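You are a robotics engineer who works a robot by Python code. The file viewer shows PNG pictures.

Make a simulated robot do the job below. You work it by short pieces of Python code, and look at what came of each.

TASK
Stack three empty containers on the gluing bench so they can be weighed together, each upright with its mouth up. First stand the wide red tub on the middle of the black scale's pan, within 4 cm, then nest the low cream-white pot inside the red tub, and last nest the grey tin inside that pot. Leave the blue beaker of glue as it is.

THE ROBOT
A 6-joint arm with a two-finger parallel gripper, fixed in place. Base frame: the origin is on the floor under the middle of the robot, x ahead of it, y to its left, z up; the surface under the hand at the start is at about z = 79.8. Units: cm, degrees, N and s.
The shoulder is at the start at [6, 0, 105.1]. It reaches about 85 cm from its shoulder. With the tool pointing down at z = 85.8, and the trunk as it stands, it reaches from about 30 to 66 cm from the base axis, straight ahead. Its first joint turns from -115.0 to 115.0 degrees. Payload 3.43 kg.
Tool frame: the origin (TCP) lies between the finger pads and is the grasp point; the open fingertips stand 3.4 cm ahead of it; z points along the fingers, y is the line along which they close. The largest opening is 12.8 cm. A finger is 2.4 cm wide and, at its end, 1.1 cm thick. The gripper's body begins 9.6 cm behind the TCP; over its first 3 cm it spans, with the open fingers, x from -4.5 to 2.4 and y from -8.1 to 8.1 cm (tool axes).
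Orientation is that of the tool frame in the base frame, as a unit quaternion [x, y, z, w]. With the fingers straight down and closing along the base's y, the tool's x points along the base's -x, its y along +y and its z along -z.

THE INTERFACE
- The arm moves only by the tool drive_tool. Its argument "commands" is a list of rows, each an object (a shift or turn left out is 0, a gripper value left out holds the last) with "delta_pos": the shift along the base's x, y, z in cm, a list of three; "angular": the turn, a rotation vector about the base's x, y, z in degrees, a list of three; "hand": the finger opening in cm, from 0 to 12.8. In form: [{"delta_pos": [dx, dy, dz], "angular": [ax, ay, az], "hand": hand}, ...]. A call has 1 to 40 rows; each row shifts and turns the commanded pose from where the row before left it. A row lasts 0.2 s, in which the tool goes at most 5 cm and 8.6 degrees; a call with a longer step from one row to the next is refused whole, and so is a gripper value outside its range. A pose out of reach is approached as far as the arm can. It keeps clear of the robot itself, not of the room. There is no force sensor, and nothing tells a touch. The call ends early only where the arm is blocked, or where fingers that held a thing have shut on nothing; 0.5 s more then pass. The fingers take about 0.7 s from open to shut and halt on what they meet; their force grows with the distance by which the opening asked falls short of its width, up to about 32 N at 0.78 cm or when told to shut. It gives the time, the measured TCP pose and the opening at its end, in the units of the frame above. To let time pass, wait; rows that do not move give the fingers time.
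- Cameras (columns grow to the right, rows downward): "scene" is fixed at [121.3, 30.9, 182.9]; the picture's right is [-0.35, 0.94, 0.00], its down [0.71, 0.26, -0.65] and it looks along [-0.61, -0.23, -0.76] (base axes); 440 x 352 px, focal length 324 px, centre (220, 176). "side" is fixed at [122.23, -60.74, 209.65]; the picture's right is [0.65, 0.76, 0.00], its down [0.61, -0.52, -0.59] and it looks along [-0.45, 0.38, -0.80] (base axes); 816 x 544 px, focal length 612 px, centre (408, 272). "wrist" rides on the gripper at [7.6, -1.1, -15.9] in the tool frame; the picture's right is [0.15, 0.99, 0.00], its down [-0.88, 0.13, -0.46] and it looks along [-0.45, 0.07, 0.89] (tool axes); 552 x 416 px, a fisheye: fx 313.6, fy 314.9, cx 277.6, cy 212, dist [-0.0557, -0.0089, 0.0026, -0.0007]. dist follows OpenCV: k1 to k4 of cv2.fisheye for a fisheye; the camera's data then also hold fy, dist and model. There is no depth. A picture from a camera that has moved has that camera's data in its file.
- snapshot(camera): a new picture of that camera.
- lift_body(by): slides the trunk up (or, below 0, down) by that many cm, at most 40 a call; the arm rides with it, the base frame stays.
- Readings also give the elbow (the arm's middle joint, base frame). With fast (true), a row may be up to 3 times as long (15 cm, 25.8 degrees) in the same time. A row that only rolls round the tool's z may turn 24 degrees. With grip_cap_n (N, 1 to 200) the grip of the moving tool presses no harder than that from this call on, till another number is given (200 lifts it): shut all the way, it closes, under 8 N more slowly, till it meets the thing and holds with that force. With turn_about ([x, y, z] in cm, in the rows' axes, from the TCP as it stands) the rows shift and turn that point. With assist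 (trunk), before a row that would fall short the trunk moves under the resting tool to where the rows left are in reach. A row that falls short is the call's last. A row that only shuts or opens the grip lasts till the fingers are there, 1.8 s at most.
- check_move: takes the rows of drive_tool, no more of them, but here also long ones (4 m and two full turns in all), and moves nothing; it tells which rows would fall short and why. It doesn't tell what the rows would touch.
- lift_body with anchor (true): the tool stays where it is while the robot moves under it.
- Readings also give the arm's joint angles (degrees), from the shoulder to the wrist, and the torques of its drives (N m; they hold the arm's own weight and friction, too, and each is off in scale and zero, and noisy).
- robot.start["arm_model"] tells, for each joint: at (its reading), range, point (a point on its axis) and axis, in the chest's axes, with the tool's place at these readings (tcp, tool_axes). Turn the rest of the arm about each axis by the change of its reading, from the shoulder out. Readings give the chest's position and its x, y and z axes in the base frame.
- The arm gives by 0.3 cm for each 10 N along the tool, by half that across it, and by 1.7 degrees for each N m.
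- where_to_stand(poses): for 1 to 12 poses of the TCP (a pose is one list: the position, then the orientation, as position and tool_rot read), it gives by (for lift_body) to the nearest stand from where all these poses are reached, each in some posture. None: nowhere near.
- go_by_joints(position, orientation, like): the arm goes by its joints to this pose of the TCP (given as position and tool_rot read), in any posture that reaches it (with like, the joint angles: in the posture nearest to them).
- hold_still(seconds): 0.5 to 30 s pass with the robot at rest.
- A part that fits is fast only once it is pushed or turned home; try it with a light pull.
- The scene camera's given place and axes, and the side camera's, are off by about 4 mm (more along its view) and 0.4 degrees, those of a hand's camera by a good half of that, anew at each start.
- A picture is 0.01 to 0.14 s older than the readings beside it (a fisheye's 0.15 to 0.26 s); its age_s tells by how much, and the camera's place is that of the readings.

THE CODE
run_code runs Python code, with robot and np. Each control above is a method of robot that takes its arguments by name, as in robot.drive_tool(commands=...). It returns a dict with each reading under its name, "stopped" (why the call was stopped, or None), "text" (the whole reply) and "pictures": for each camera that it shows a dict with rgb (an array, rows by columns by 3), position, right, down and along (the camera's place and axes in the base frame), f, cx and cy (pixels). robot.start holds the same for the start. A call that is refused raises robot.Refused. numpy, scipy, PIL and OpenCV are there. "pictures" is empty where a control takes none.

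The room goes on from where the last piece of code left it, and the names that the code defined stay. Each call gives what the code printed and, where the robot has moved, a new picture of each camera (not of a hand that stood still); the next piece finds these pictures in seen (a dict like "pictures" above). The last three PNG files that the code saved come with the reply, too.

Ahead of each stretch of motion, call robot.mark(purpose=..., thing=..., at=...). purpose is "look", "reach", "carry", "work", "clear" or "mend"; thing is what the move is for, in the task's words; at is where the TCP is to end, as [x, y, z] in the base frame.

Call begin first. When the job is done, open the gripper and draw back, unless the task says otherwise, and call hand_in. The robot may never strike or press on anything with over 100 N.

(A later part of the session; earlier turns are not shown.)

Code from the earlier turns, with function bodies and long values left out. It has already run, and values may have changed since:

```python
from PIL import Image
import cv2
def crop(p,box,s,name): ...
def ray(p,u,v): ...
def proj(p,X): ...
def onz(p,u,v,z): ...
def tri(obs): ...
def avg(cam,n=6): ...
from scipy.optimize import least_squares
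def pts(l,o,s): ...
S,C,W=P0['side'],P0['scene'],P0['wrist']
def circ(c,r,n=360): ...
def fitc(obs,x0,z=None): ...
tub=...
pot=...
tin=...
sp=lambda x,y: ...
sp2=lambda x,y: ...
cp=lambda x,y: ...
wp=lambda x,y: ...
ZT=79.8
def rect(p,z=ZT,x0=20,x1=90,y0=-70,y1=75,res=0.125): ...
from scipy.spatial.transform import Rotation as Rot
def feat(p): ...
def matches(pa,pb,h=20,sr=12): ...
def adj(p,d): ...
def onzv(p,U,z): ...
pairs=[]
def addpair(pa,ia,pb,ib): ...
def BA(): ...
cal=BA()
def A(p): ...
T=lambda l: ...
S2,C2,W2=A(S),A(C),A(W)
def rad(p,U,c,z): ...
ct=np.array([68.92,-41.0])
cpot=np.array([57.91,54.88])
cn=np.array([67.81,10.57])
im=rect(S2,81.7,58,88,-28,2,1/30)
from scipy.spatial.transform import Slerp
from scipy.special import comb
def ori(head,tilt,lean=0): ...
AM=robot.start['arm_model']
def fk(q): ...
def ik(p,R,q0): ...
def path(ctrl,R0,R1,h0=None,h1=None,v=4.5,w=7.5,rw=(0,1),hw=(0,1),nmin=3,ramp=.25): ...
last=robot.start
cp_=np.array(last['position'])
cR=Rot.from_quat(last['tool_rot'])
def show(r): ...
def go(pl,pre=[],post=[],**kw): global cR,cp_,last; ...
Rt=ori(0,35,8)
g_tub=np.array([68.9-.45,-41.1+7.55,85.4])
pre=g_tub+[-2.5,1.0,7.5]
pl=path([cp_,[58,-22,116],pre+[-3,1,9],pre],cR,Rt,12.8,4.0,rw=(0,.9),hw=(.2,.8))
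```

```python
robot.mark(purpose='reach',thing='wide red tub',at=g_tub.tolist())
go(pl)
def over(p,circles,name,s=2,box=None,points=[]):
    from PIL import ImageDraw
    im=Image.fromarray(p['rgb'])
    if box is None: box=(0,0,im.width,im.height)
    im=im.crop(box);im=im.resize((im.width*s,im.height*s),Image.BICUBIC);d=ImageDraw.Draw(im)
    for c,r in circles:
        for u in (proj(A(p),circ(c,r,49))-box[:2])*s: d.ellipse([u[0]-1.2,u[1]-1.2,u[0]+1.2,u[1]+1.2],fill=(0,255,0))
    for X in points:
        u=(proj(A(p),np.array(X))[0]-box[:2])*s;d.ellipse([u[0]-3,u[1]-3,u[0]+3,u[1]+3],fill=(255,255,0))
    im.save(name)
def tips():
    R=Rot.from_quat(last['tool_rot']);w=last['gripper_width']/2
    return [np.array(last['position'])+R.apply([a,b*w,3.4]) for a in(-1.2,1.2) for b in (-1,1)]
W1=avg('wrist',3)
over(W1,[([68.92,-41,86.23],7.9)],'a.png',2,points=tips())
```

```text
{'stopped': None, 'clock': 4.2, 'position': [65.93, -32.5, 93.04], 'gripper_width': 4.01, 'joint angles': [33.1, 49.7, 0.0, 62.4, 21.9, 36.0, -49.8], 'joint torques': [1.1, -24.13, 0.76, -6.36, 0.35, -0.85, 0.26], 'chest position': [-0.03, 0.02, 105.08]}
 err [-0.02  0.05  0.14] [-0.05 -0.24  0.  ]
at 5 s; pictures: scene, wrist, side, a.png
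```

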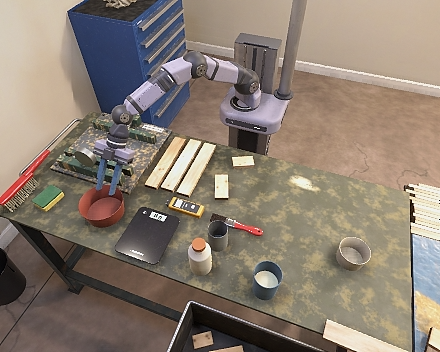

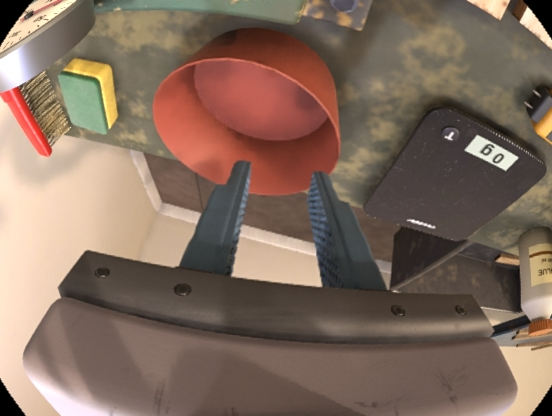

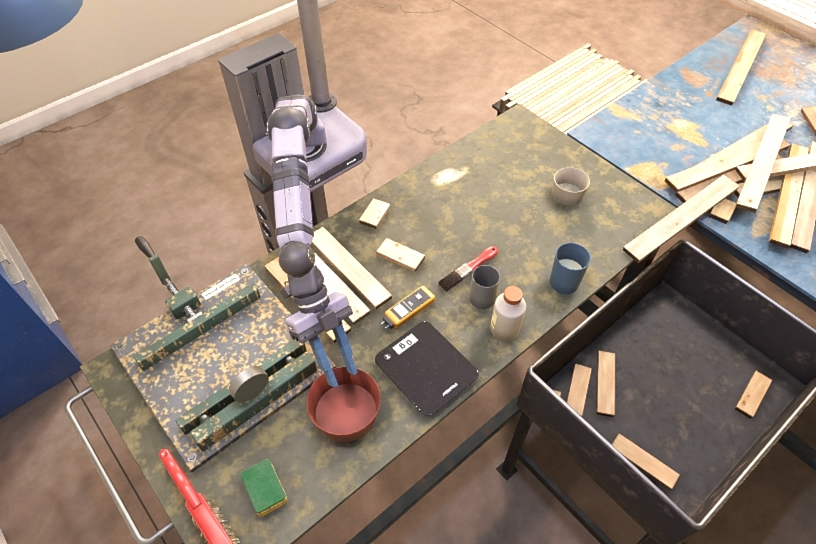

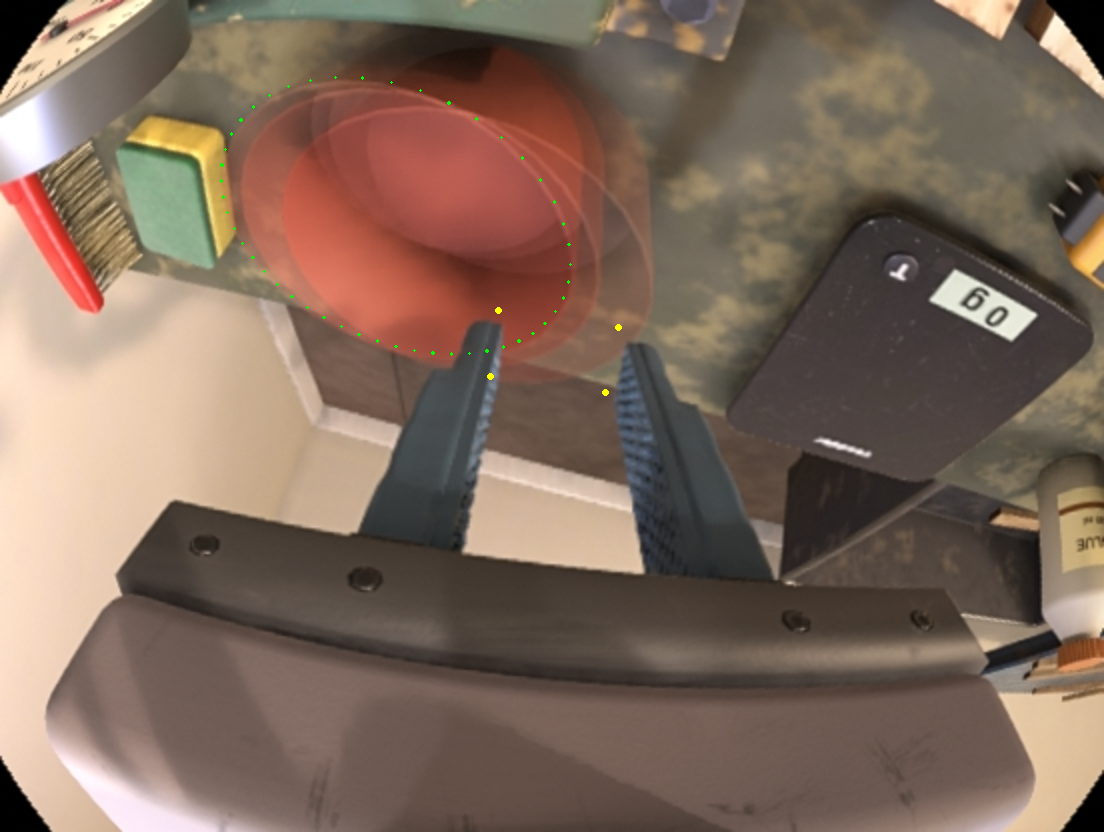

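```python
snap=lambda c:robot.snapshot(camera=c)['pictures'][c]
W1=snap('wrist');S1=snap('side');C1=snap('scene');W1b=snap('wrist')
def redc(p):
    f=p['rgb'].astype(float);m=(f[...,0]>1.5*f[...,1])&(f[...,0]>70);m[:,:130]=0;m[:,420:]=0;m[250:]=0
    return np.argwhere(m).mean(0).round(2)
print(redc(seen['wrist']),redc(W1),redc(W1b))
crop(W1b,(130,10,380,220),5,'a.png');crop(S1,(290,350,400,450),8,'b.png');crop(C1,(65,175,145,240),10,'c.png')
```

```text
[113.43 252.19] [121.3  279.63] [121.42 279.65]
at 5 s; pictures: a.png, b.png, c.png
```

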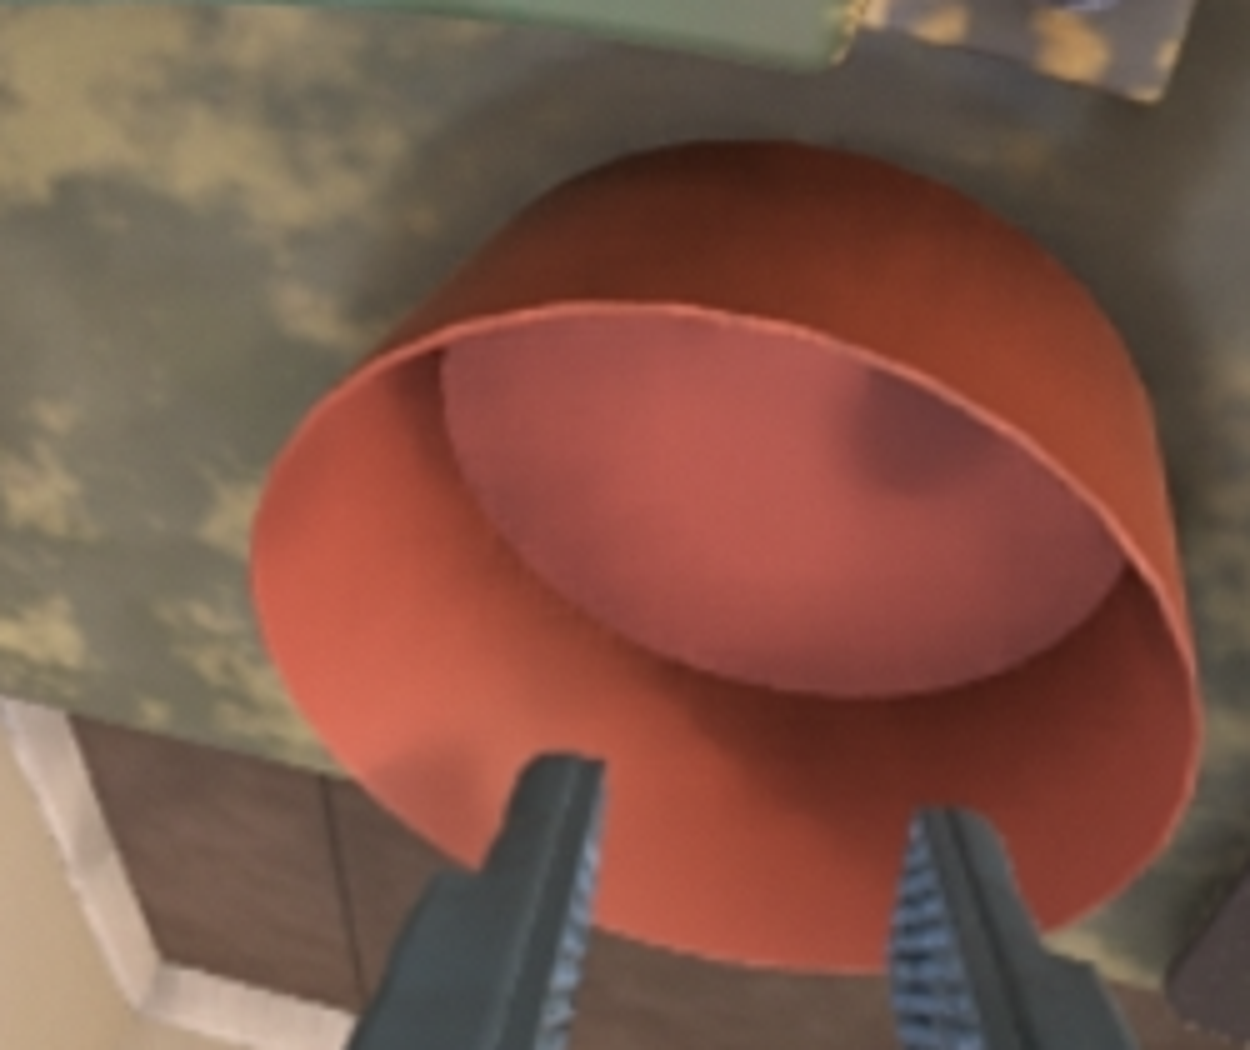

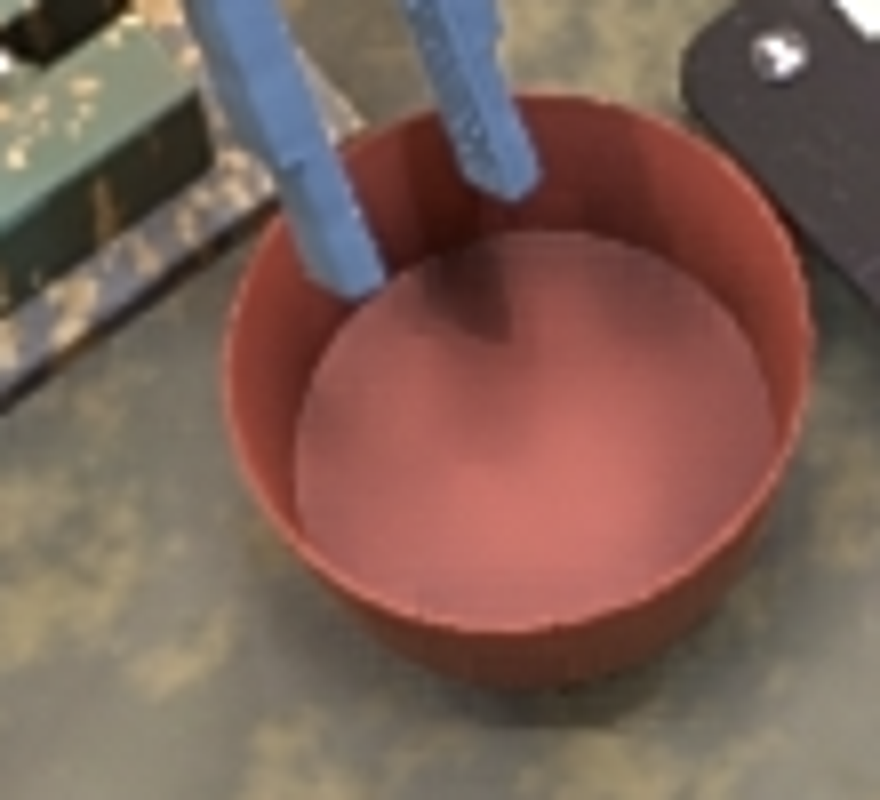

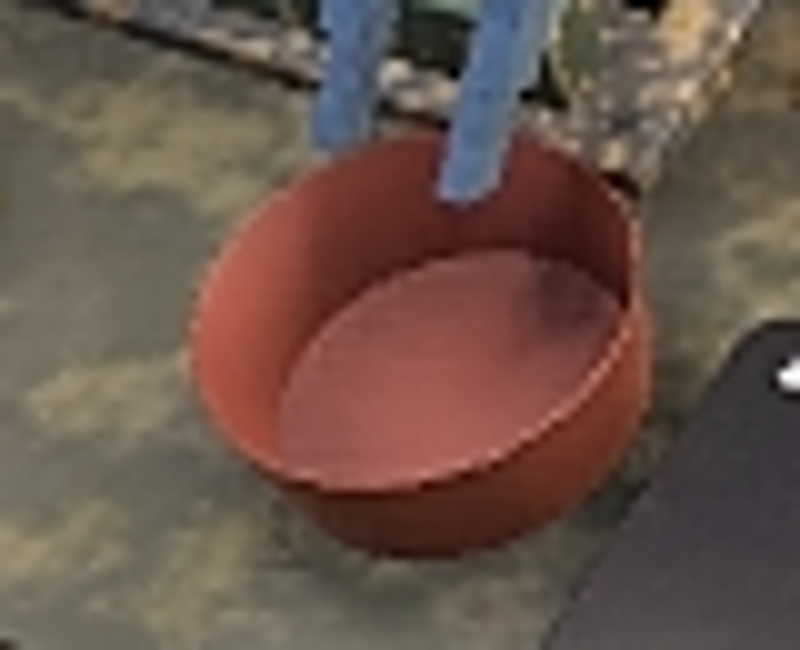

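```python
o=[(A(W1b),pts([(254,560),(300,430),(440,337),(620,306),(800,335),(1000,425),(1130,555),(1198,720),(1150,855),(850,969),(650,940),(400,815),(290,680)],(130,10),5)),
(A(S1),pts([(226,370),(260,245),(380,125),(550,95),(700,145),(790,255),(810,350),(760,490),(640,595),(490,628),(340,580),(250,470)],(290,350),8)),
(A(C1),pts([(192,350),(240,230),(350,150),(560,150),(635,250),(600,370),(480,465),(350,488),(240,445)],(65,175),10))]
f=fitc(o,[70,-34,86,8]);print(f)
for k in o:print(fitc([k],[70,-34,86,8],f[0][2]))
BIAS=np.array([.15,.25,0])
ct=f[0][:3]-BIAS
g_tub=np.array([ct[0]-.45,ct[1]+7.55,85.4]);print(g_tub)
pl=path([cp_,g_tub+[-2,1,7.3],g_tub+[-1.5,.9,6],g_tub],cR,Rt,v=2.5)
print(pl[1].round(1),robot.check_move(commands=pl[0])['text'],redc(snap('wrist')))
```

```text
(array([ 70.63, -32.5 ,  86.22,   8.  ]), np.float64(0.81))
(array([ 70.58, -33.99,  86.22,   7.97]), np.float64(0.04))
(array([ 70.56, -31.78,  86.22,   7.88]), np.float64(0.06))
(array([ 70.68, -31.48,  86.22,   7.91]), np.float64(0.07))
[ 70.03 -25.2   85.4 ]
[[ 66.  -32.6  92.9]
 [ 66.1 -32.   92.9]
 [ 66.5 -30.2  92.8]
 [ 67.2 -28.   92.5]
 [ 67.9 -25.9  91.8]
 [ 68.8 -24.8  89.9]
 [ 69.5 -24.9  87.6]
 [ 69.9 -25.1  86. ]
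 [ 70.  -25.2  85.4]] every row is in reach [121.89 279.6 ]
at 5 s; pictures: scene, wrist, side
```

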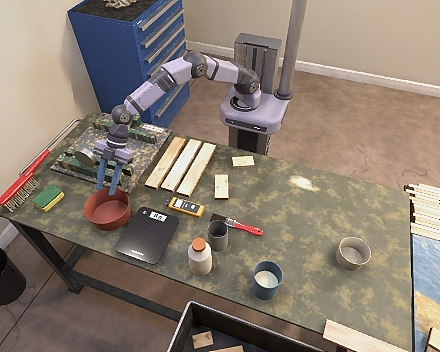

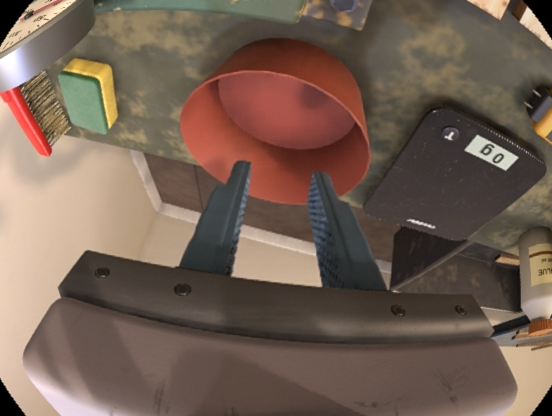

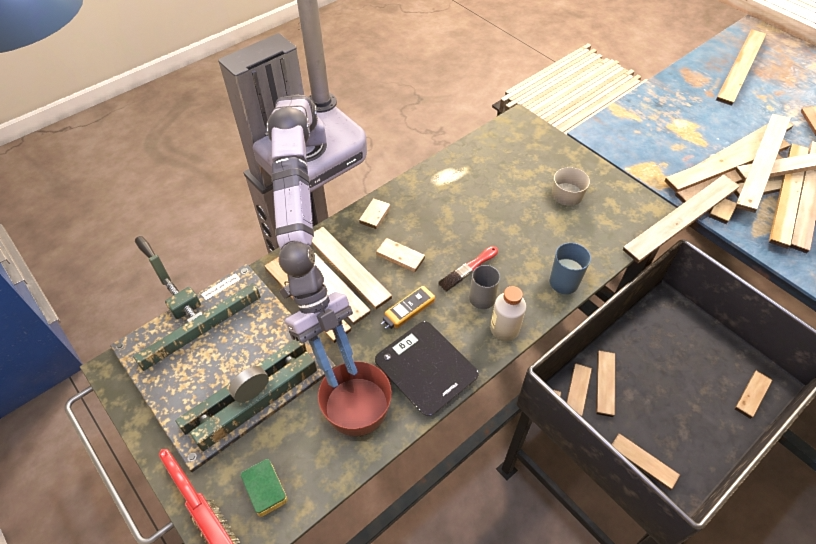

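```python
last=robot.hold_still(seconds=0.6);show(last)
W1=snap('wrist');S1=snap('side');C1=snap('scene');print(redc(W1),W1['age_s'],S1['age_s'],C1['age_s'])
cc=[([70.6,-31.65,86.22],7.9)]
over(W1,cc,'a.png',5,(160,10,410,220));over(S1,cc,'b.png',8,(300,345,410,445));over(C1,cc,'c.png',10,(70,175,150,240))
```

```text
{'stopped': None, 'clock': 5.3, 'position': [65.93, -32.47, 93.07], 'gripper_width': 4.01, 'joint angles': [33.0, 49.7, 0.0, 62.4, 21.9, 36.0, -49.8], 'joint torques': [1.21, -23.11, 0.8, -6.49, 0.24, -0.75, 0.29], 'chest position': [-0.03, 0.02, 105.08]}
 err [-0.02  0.08  0.17] [-0.05 -0.24  0.  ]
[131.28 307.41] 0.247 0.098 0.069
at 5 s; pictures: scene, wrist, side, a.png, b.png, c.png
```

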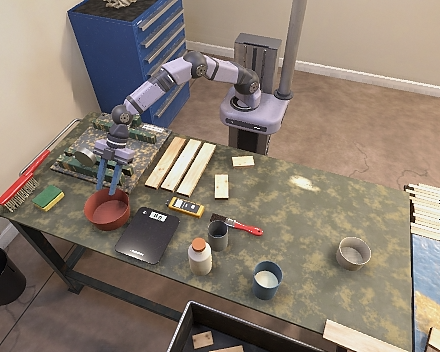

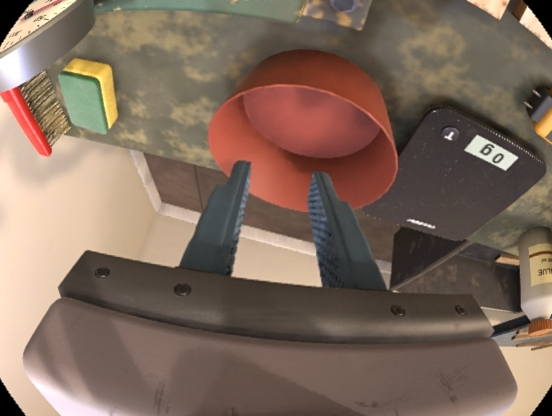

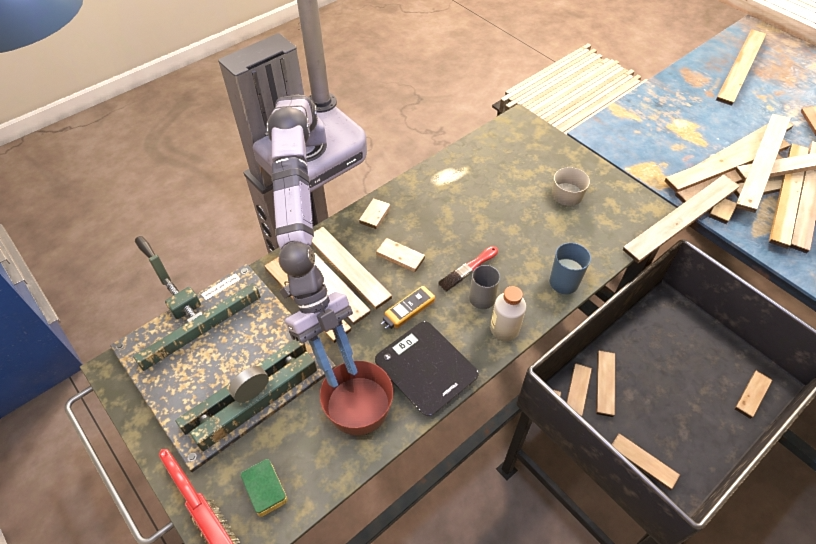

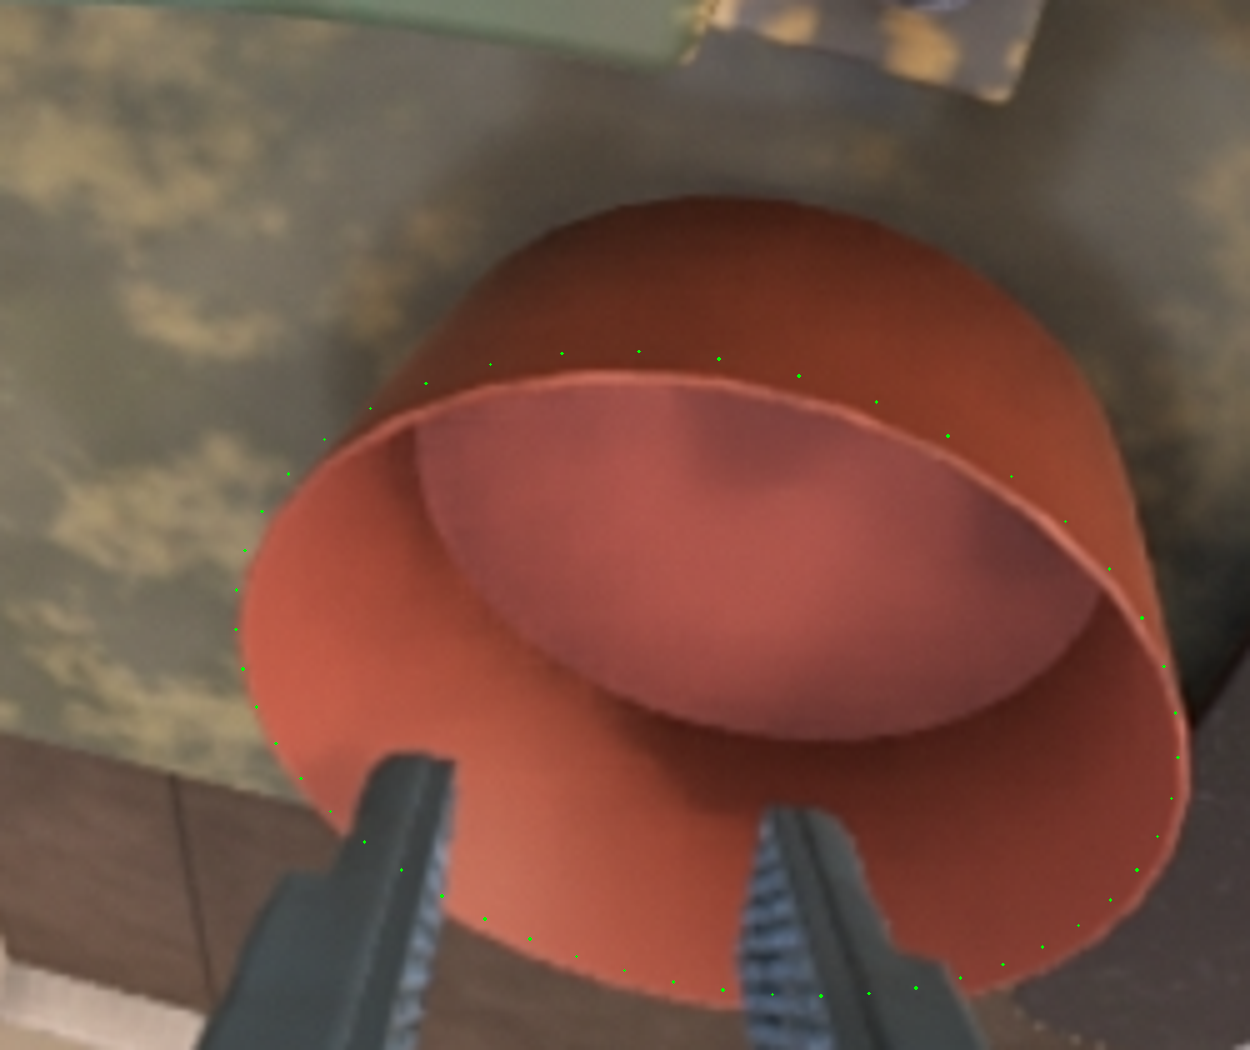

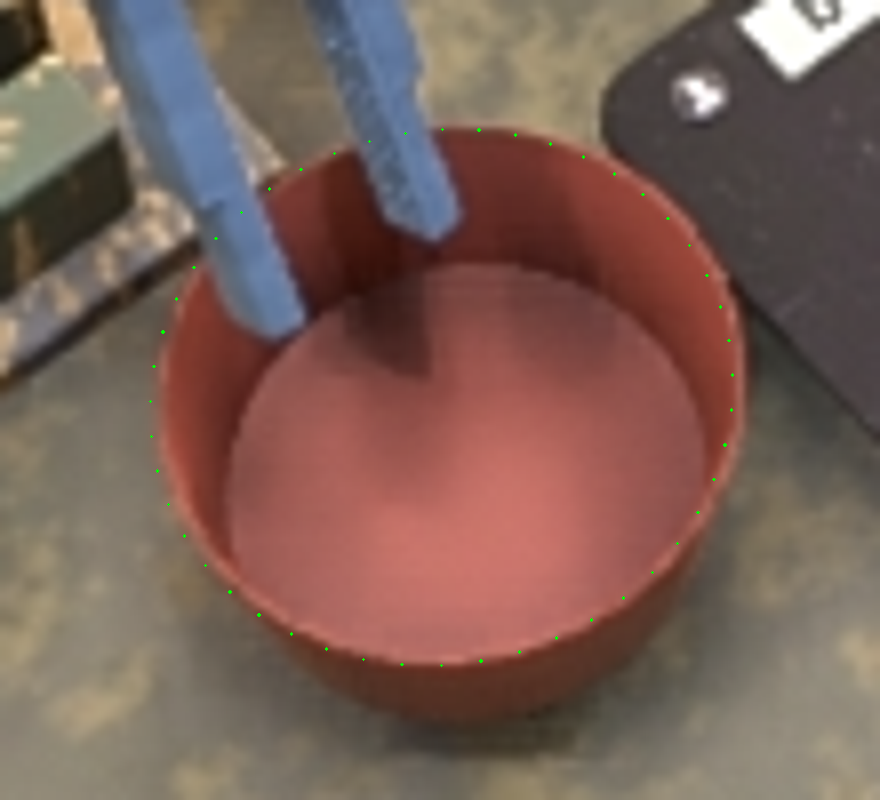

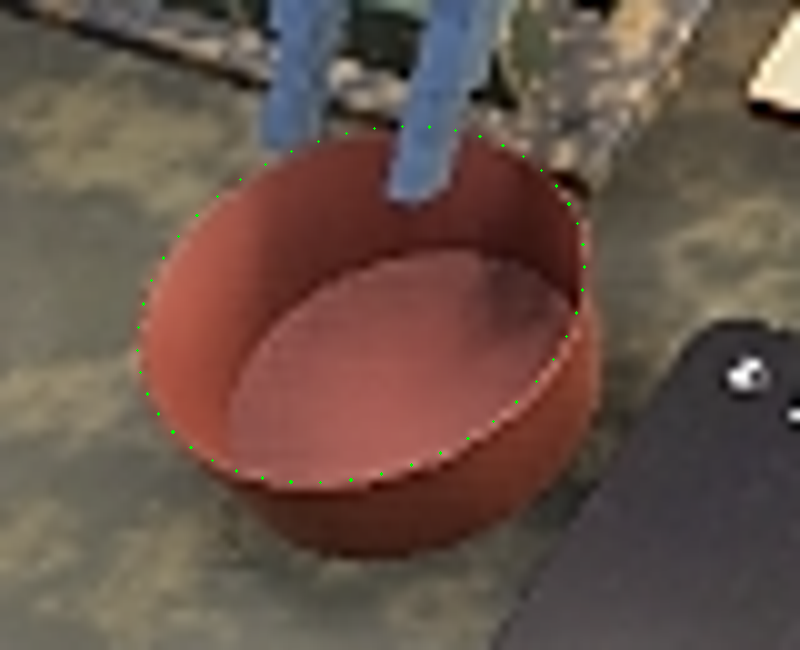

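```python
o=[(A(W1),pts([(243,620),(280,515),(415,417),(620,376),(830,408),(1000,495),(1100,590),(1186,760),(1140,900),(1000,985),(700,1003),(500,940),(300,775)],(160,10),5)),
(A(S1),pts([(163,410),(195,290),(310,170),(480,129),(630,175),(720,275),(744,385),(690,535),(570,630),(430,661),(280,615),(190,510)],(300,345),8))]
f=fitc(o,[70,-31,86,8]);print(f)
ct=f[0][:3]-BIAS
g_tub=np.array([ct[0]-.55,ct[1]+7.65,85.85]);print(g_tub)
robot.mark(purpose='reach',thing='wide red tub',at=g_tub.tolist())
pl=path([cp_,g_tub+[-2,1,7.0],g_tub+[-1.5,.9,6],g_tub],cR,Rt,4.0,2.4,v=2.5,hw=(0,.7))
go(pl)
```

```text
(array([ 70.83, -31.4 ,  86.45,   7.86]), np.float64(0.07))
[ 70.13 -24.    85.85]
{'stopped': None, 'clock': 7.4, 'position': [70.11, -23.96, 85.89], 'gripper_width': 2.4, 'joint angles': [23.1, 54.8, 0.0, 67.1, 17.5, 23.7, -39.5], 'joint torques': [1.54, -24.58, 1.01, -6.08, 0.24, -0.94, 0.28], 'chest position': [-0.02, 0.02, 105.08]}
 err [-0.02  0.04  0.04] [-0.05 -0.13 -0.  ]
at 7 s; pictures: scene, wrist, side
```

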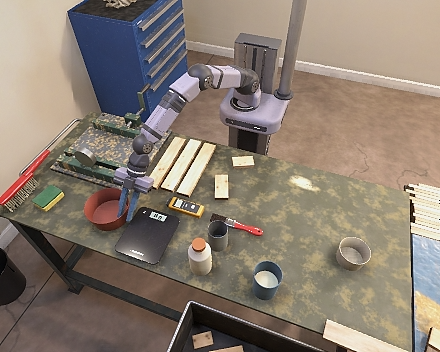

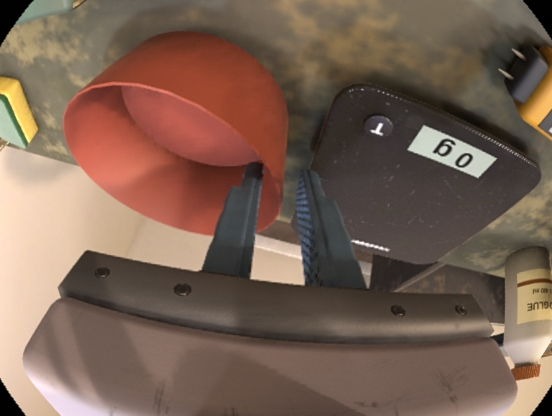

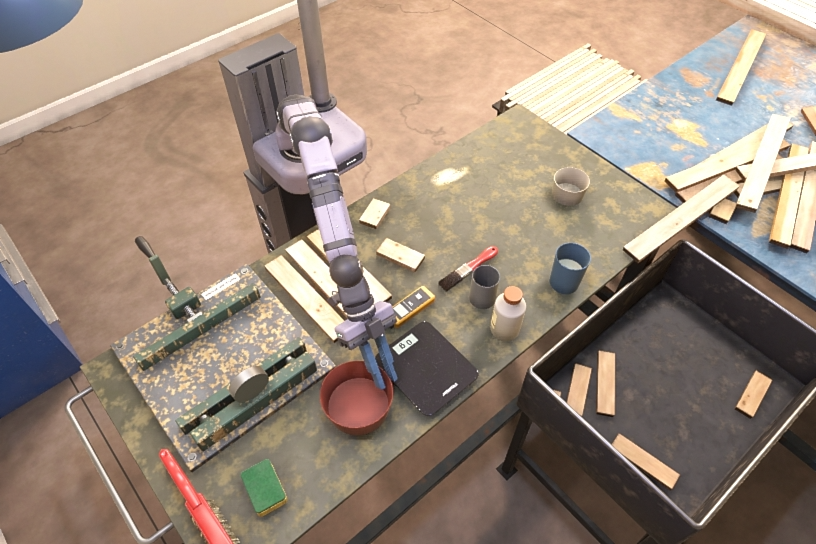

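```python
last=robot.drive_tool(commands=[{'hand':0}]);show(last)
```

```text
{'stopped': None, 'clock': 8.0, 'position': [70.11, -23.98, 85.94], 'gripper_width': 0.65, 'joint angles': [23.1, 54.7, 0.0, 67.2, 17.6, 23.6, -39.7], 'joint torques': [1.25, -23.66, 0.77, -5.9, -0.07, -0.63, 0.31], 'chest position': [-0.03, 0.03, 105.08]}
 err [-0.02  0.02  0.09] [-0.16 -0.38 -0.02]
at 8 s; pictures: scene, wrist, side
```

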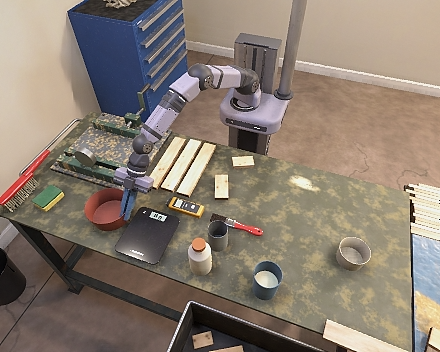

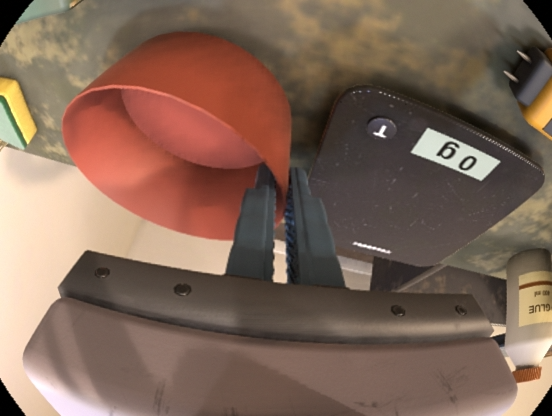

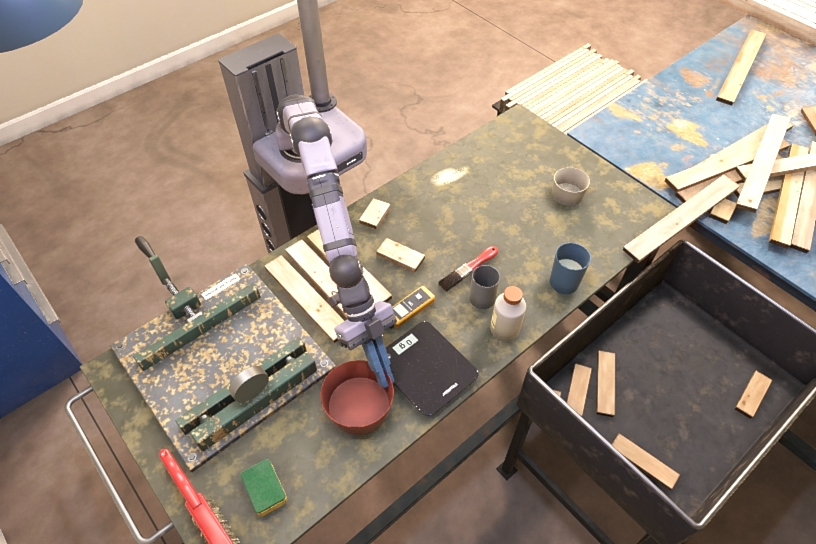

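```python
p_tub=g_tub+[74.7-70.83,-13.8+31.4,1.88]
robot.mark(purpose='carry',thing='wide red tub',at=p_tub.tolist())
pl=path([cp_,cp_+[0,0,6],cp_+[0,0,8],p_tub+[0,0,7],p_tub+[0,0,2]],cR,Rt,v=2.8)
go(pl)
cc=[([74.7,-13.8,86.35+3.88],7.9),([74.7,-13.8,79.82+3.88],7.0)]
W1=snap('wrist');S1=snap('side');C1=snap('scene')
over(W1,cc,'a.png',4,(40,10,340,260));over(S1,cc,'b.png',8,(370,310,485,425));over(C1,cc,'c.png',10,(105,190,190,270))
```

```text
{'stopped': None, 'clock': 10.9, 'position': [74.02, -6.26, 89.71], 'gripper_width': 0.64, 'joint angles': [3.7, 50.7, 0.0, 67.3, -9.7, 26.6, 1.2], 'joint torques': [1.74, -24.25, 0.58, -7.09, -0.18, -0.92, 0.19], 'chest position': [-0.03, 0.02, 105.08]}
 err [ 0.02  0.14 -0.02] [ 0.09 -0.13 -0.08]
at 11 s; pictures: scene, wrist, side, a.png, b.png, c.png
```

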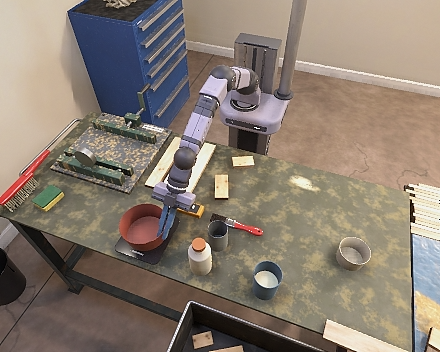

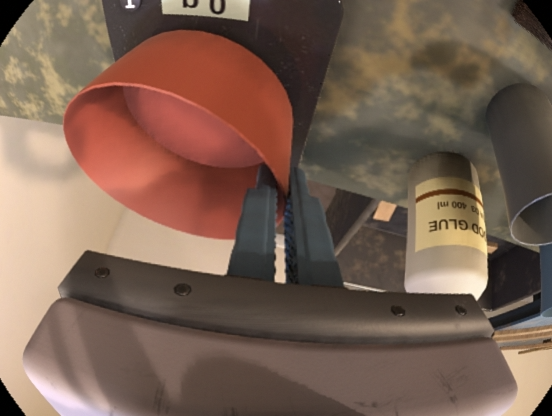

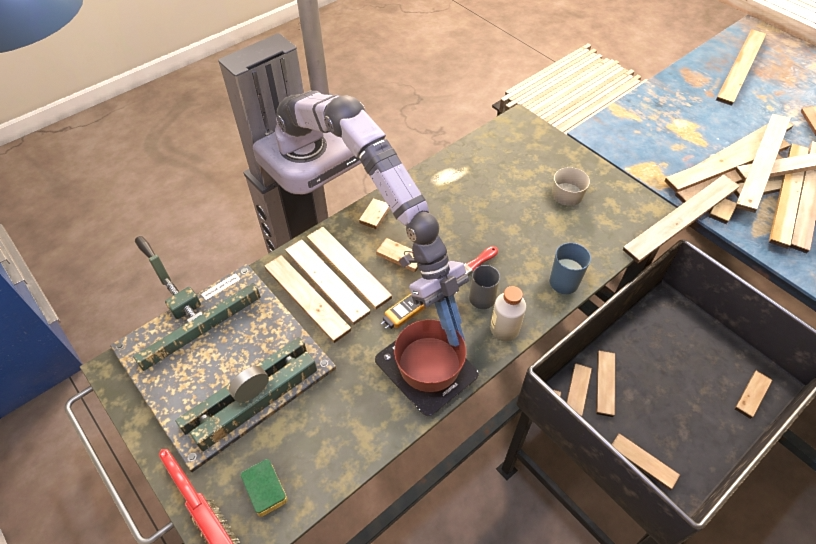

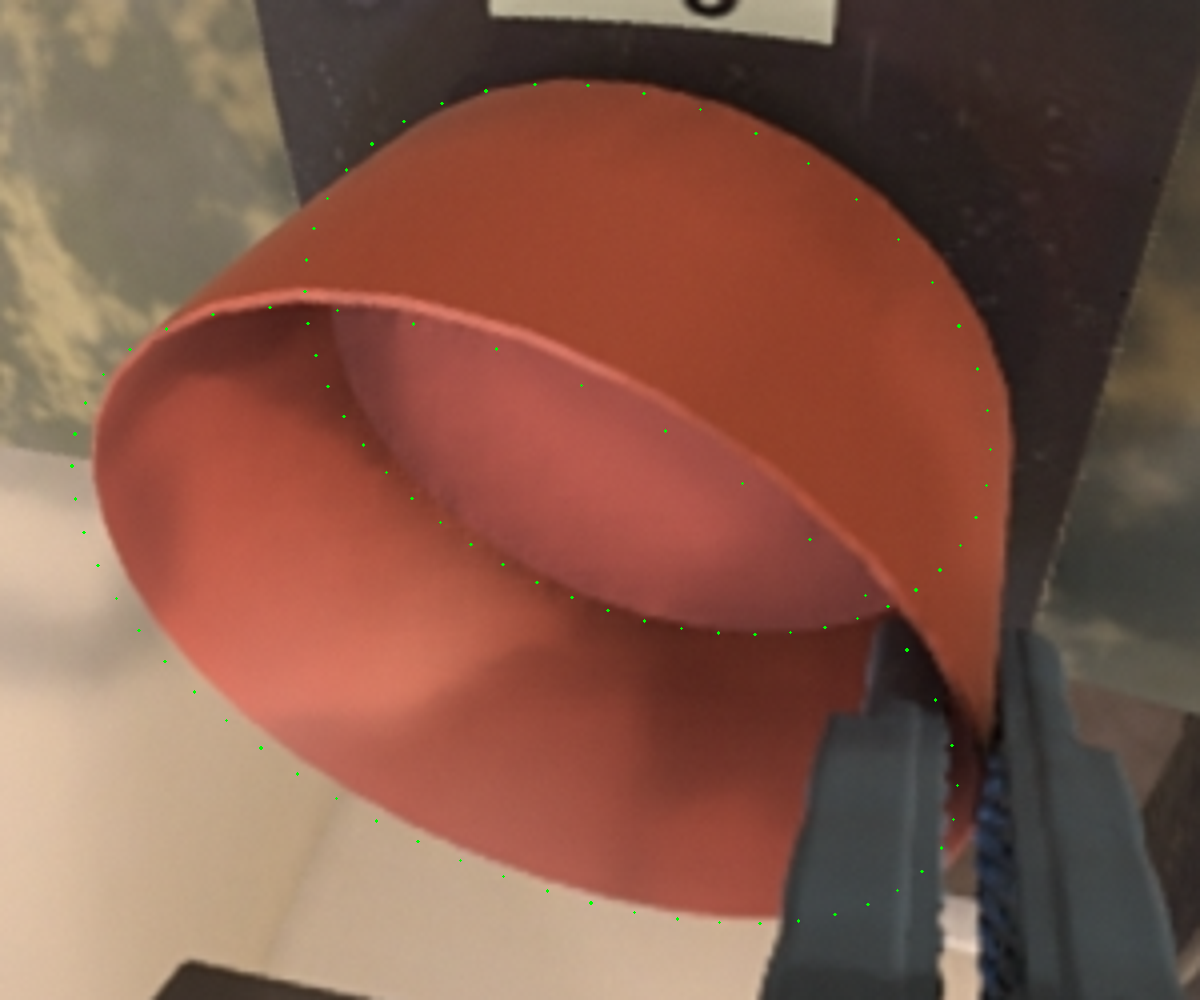

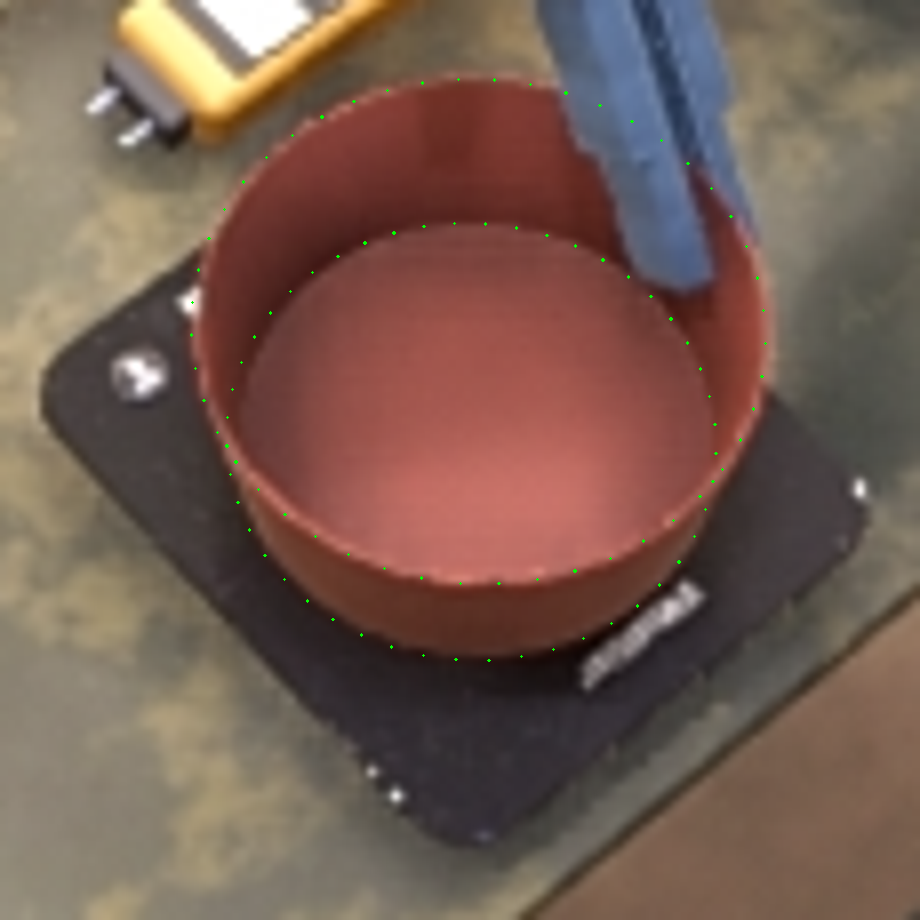

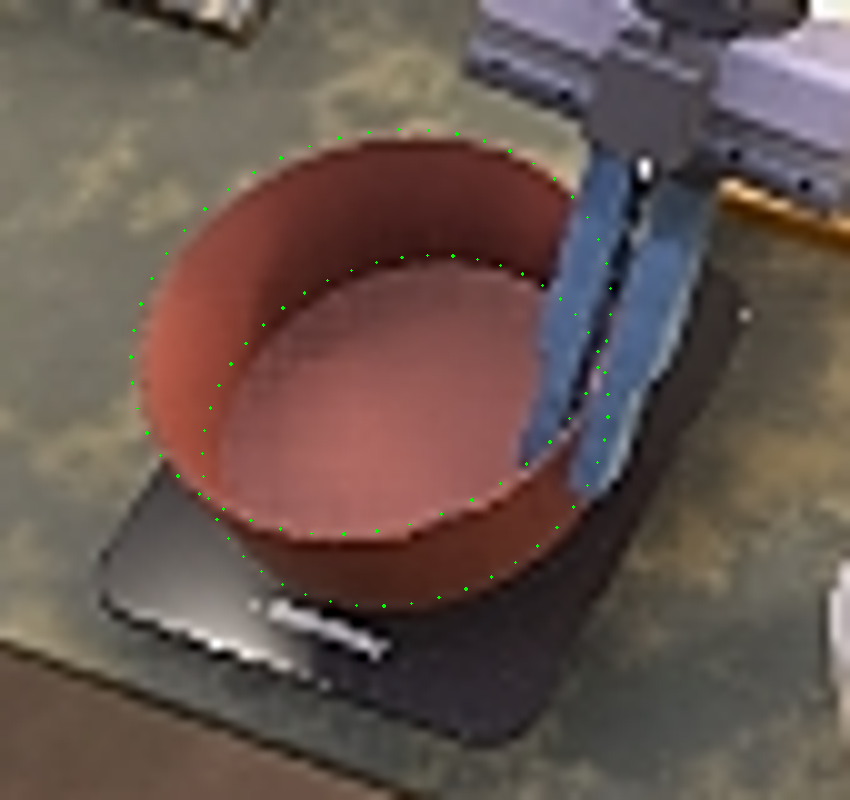

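```python
go(path([cp_,p_tub+[0,-.2,0]],cR,Rt,v=.8))
```

```text
{'stopped': None, 'clock': 12.0, 'position': [73.9, -6.57, 87.78], 'gripper_width': 0.64, 'joint angles': [3.8, 52.4, 0.0, 68.1, -11.4, 24.1, 2.5], 'joint torques': [0.69, -22.07, 0.66, -5.41, 0.0, -0.66, 0.39], 'chest position': [-0.06, 0.02, 105.08]}
 err [-0.1   0.03  0.05] [-0.3  -0.23  0.04]
at 12 s; pictures: scene, wrist, side
```

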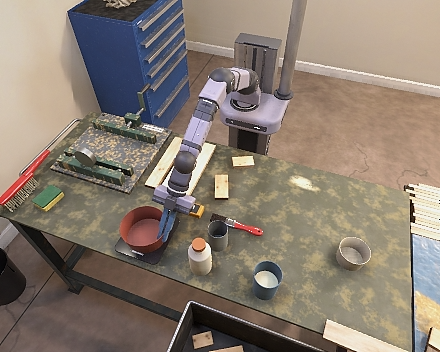

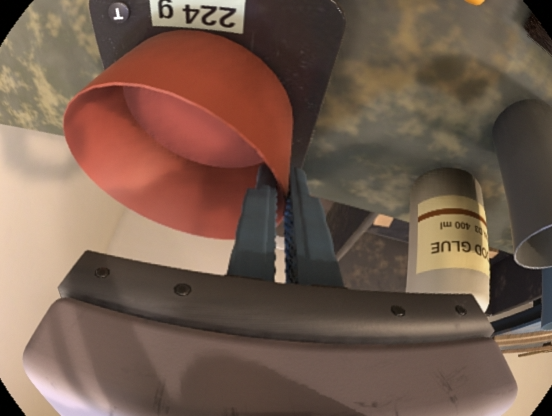

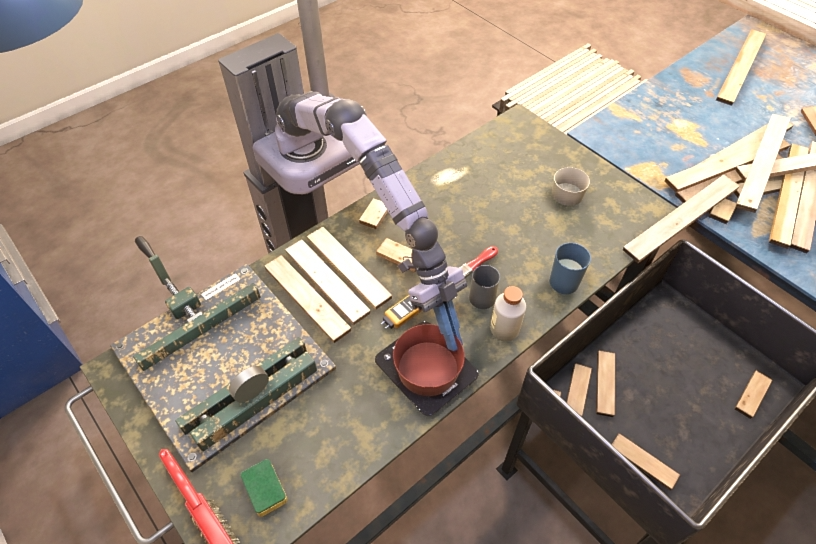

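```python
def HN(h):
    h=np.radians(h);return np.array([np.cos(h),np.sin(h),0]),np.array([-np.sin(h),np.cos(h),0])
Rp=ori(26,41,-5);H,N=HN(26)
cpot=np.array([57.91,54.88,85.8])-BIAS
g_pot=cpot-4.6*N-.7*H
pre=g_pot-3*H-.6*N+[0,0,7.5]
up=cp_+[-1.5,.8,6.0]
def join(a,b): return a[0]+b[0],np.r_[a[1],b[1][1:]],Rot.concatenate([a[2],b[2][1:]])
pl=path([cp_,cp_+[-2,1,11],cp_+[-5,1,18],[65,22,106],pre-3*H+[0,0,9],pre],cR,Rp,2.6,3.2,rw=(.12,.9),ramp=.2)
print(len(pl[0]),robot.check_move(commands=pl[0])['text'])
q=last['joint angles']
for i in range(0,len(pl[1]),1):
    q,e=ik(pl[1][i],pl[2][i],q);print(pl[1][i].round(1),q.round(0),round(e,2))
print(ik(g_pot,Rp,q))
```

```text
20 every row is in reach
[74.  -6.6 87.7] [  4.  53.   0.  67. -10.  25.   1.] 0.0
[73.9 -6.5 88.3] [  4.  52.   0.  68. -10.  25.   1.] 0.0
[73.6 -6.4 89.9] [  4.  50.   0.  68. -10.  27.   1.] 0.0
[73.  -6.  92.5] [  3.  46.   0.  70. -10.  29.   1.] 0.0
[71.9 -4.8 96. ] [  2.  41.   0.  72. -10.  32.   2.] 0.0
[70.6 -2.1 99.1] [ 0. 36.  0. 74. -7. 34.  0.] 0.0
[ 69.2   1.6 101.1] [-3. 32.  0. 77. -7. 35.  1.] 0.0
[ 67.9   5.5 102.2] [-7. 29.  0. 80. -7. 35.  3.] 0.0
[ 66.6   9.6 102.9] [-11.  27.   0.  82.  -7.  35.   6.] 0.0
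[ 65.4  13.8 103.3] [-15.  26.   0.  83.  -8.  34.   9.] 0.0
[ 64.2  17.9 103.4] [-19.  26.   0.  84.  -9.  34.  12.] 0.0
[ 63.   22.1 103.2] [-24.  26.   0.  84. -10.  33.  16.] 0.0
[ 61.8  26.3 102.9] [-28.  27.   0.  83. -12.  32.  19.] 0.0
[ 60.6  30.4 102.3] [-32.  29.   0.  82. -13.  31.  22.] 0.0
[ 59.4  34.5 101.6] [-36.  31.   0.  80. -14.  31.  26.] 0.0
[ 58.2  38.6 100.5] [-39.  34.   0.  78. -16.  30.  29.] 0.0
[57.2 42.5 99. ] [-43.  38.   0.  74. -17.  28.  31.] 0.0
[56.5 45.7 97.1] [-45.  43.   0.  70. -19.  28.  35.] 0.0
[56.4 47.6 95.2] [-47.  47.   0.  67. -22.  28.  38.] 0.0
[56.6 48.2 93.8] [-47.  49.   0.  65. -23.  27.  40.] 0.0
[56.7 48.3 93.3] [-47.  50.   0.  65. -23.  27.  40.] 0.0
(array([-46.71915325,  64.10182779,   0.        ,  52.02796524,
       -23.39254842,  25.45300667,  40.31630626]), np.float64(6.606555302823836e-10))
at 12 s; pictures: scene, wrist, side
```

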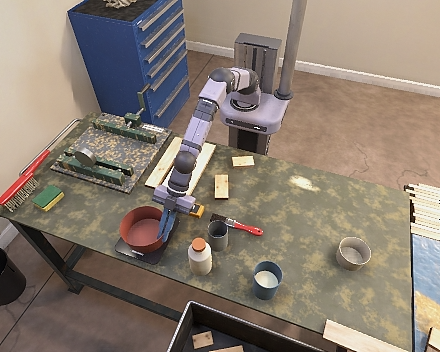

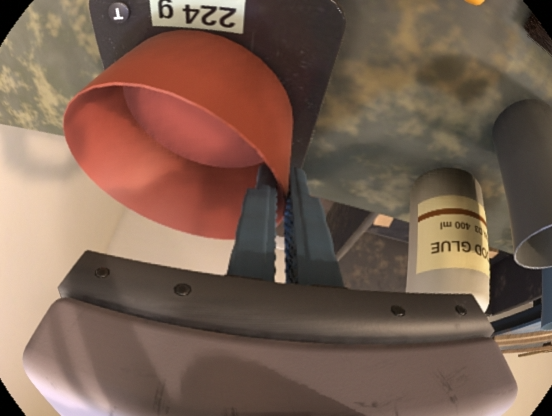

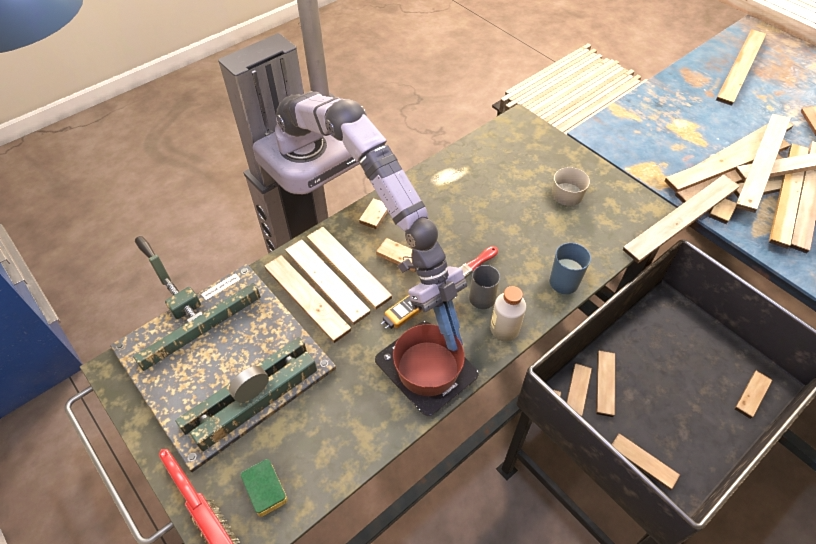

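```python
robot.mark(purpose='clear',thing='wide red tub',at=cp_.tolist())
last=robot.drive_tool(commands=[{'hand':2.6}]);show(last)
assert last['gripper_width']>2.2
Wrel=snap('wrist');crop(Wrel,(0,0,552,416),2,'a.png')
robot.mark(purpose='reach',thing='low cream-white pot',at=g_pot.tolist())
go(pl)
W1=snap('wrist');S1=snap('side')
over(W1,[([57.91,54.88,85.8],4.92),([57.91,54.88,79.82],4.45)],'b.png',4,(200,20,450,250))
over(S1,[([74.7,-13.8,88.25],7.9)],'c.png',8,(370,310,485,425))
```

```text
{'stopped': None, 'clock': 12.6, 'position': [73.89, -6.56, 87.84], 'gripper_width': 2.59, 'joint angles': [4.0, 52.5, 0.0, 67.9, -10.1, 24.4, 1.4], 'joint torques': [1.66, -23.44, 0.61, -6.67, -0.12, -0.93, 0.22], 'chest position': [-0.04, 0.02, 105.07]}
 err [-0.11  0.04  0.11] [ 0.17 -0.12  0.06]
{'stopped': None, 'clock': 17.0, 'position': [56.66, 48.62, 93.29], 'gripper_width': 3.16, 'joint angles': [-47.5, 50.0, 0.0, 64.4, -23.1, 27.2, 40.4], 'joint torques': [1.3, -23.97, 0.75, -6.7, -0.5, -1.01, 0.32], 'chest position': [-0.04, 0.02, 105.08]}
 err [-0.05  0.29 -0.01] [ 0.11 -0.12 -0.06]
at 17 s; pictures: scene, wrist, side, a.png, b.png, c.png
```

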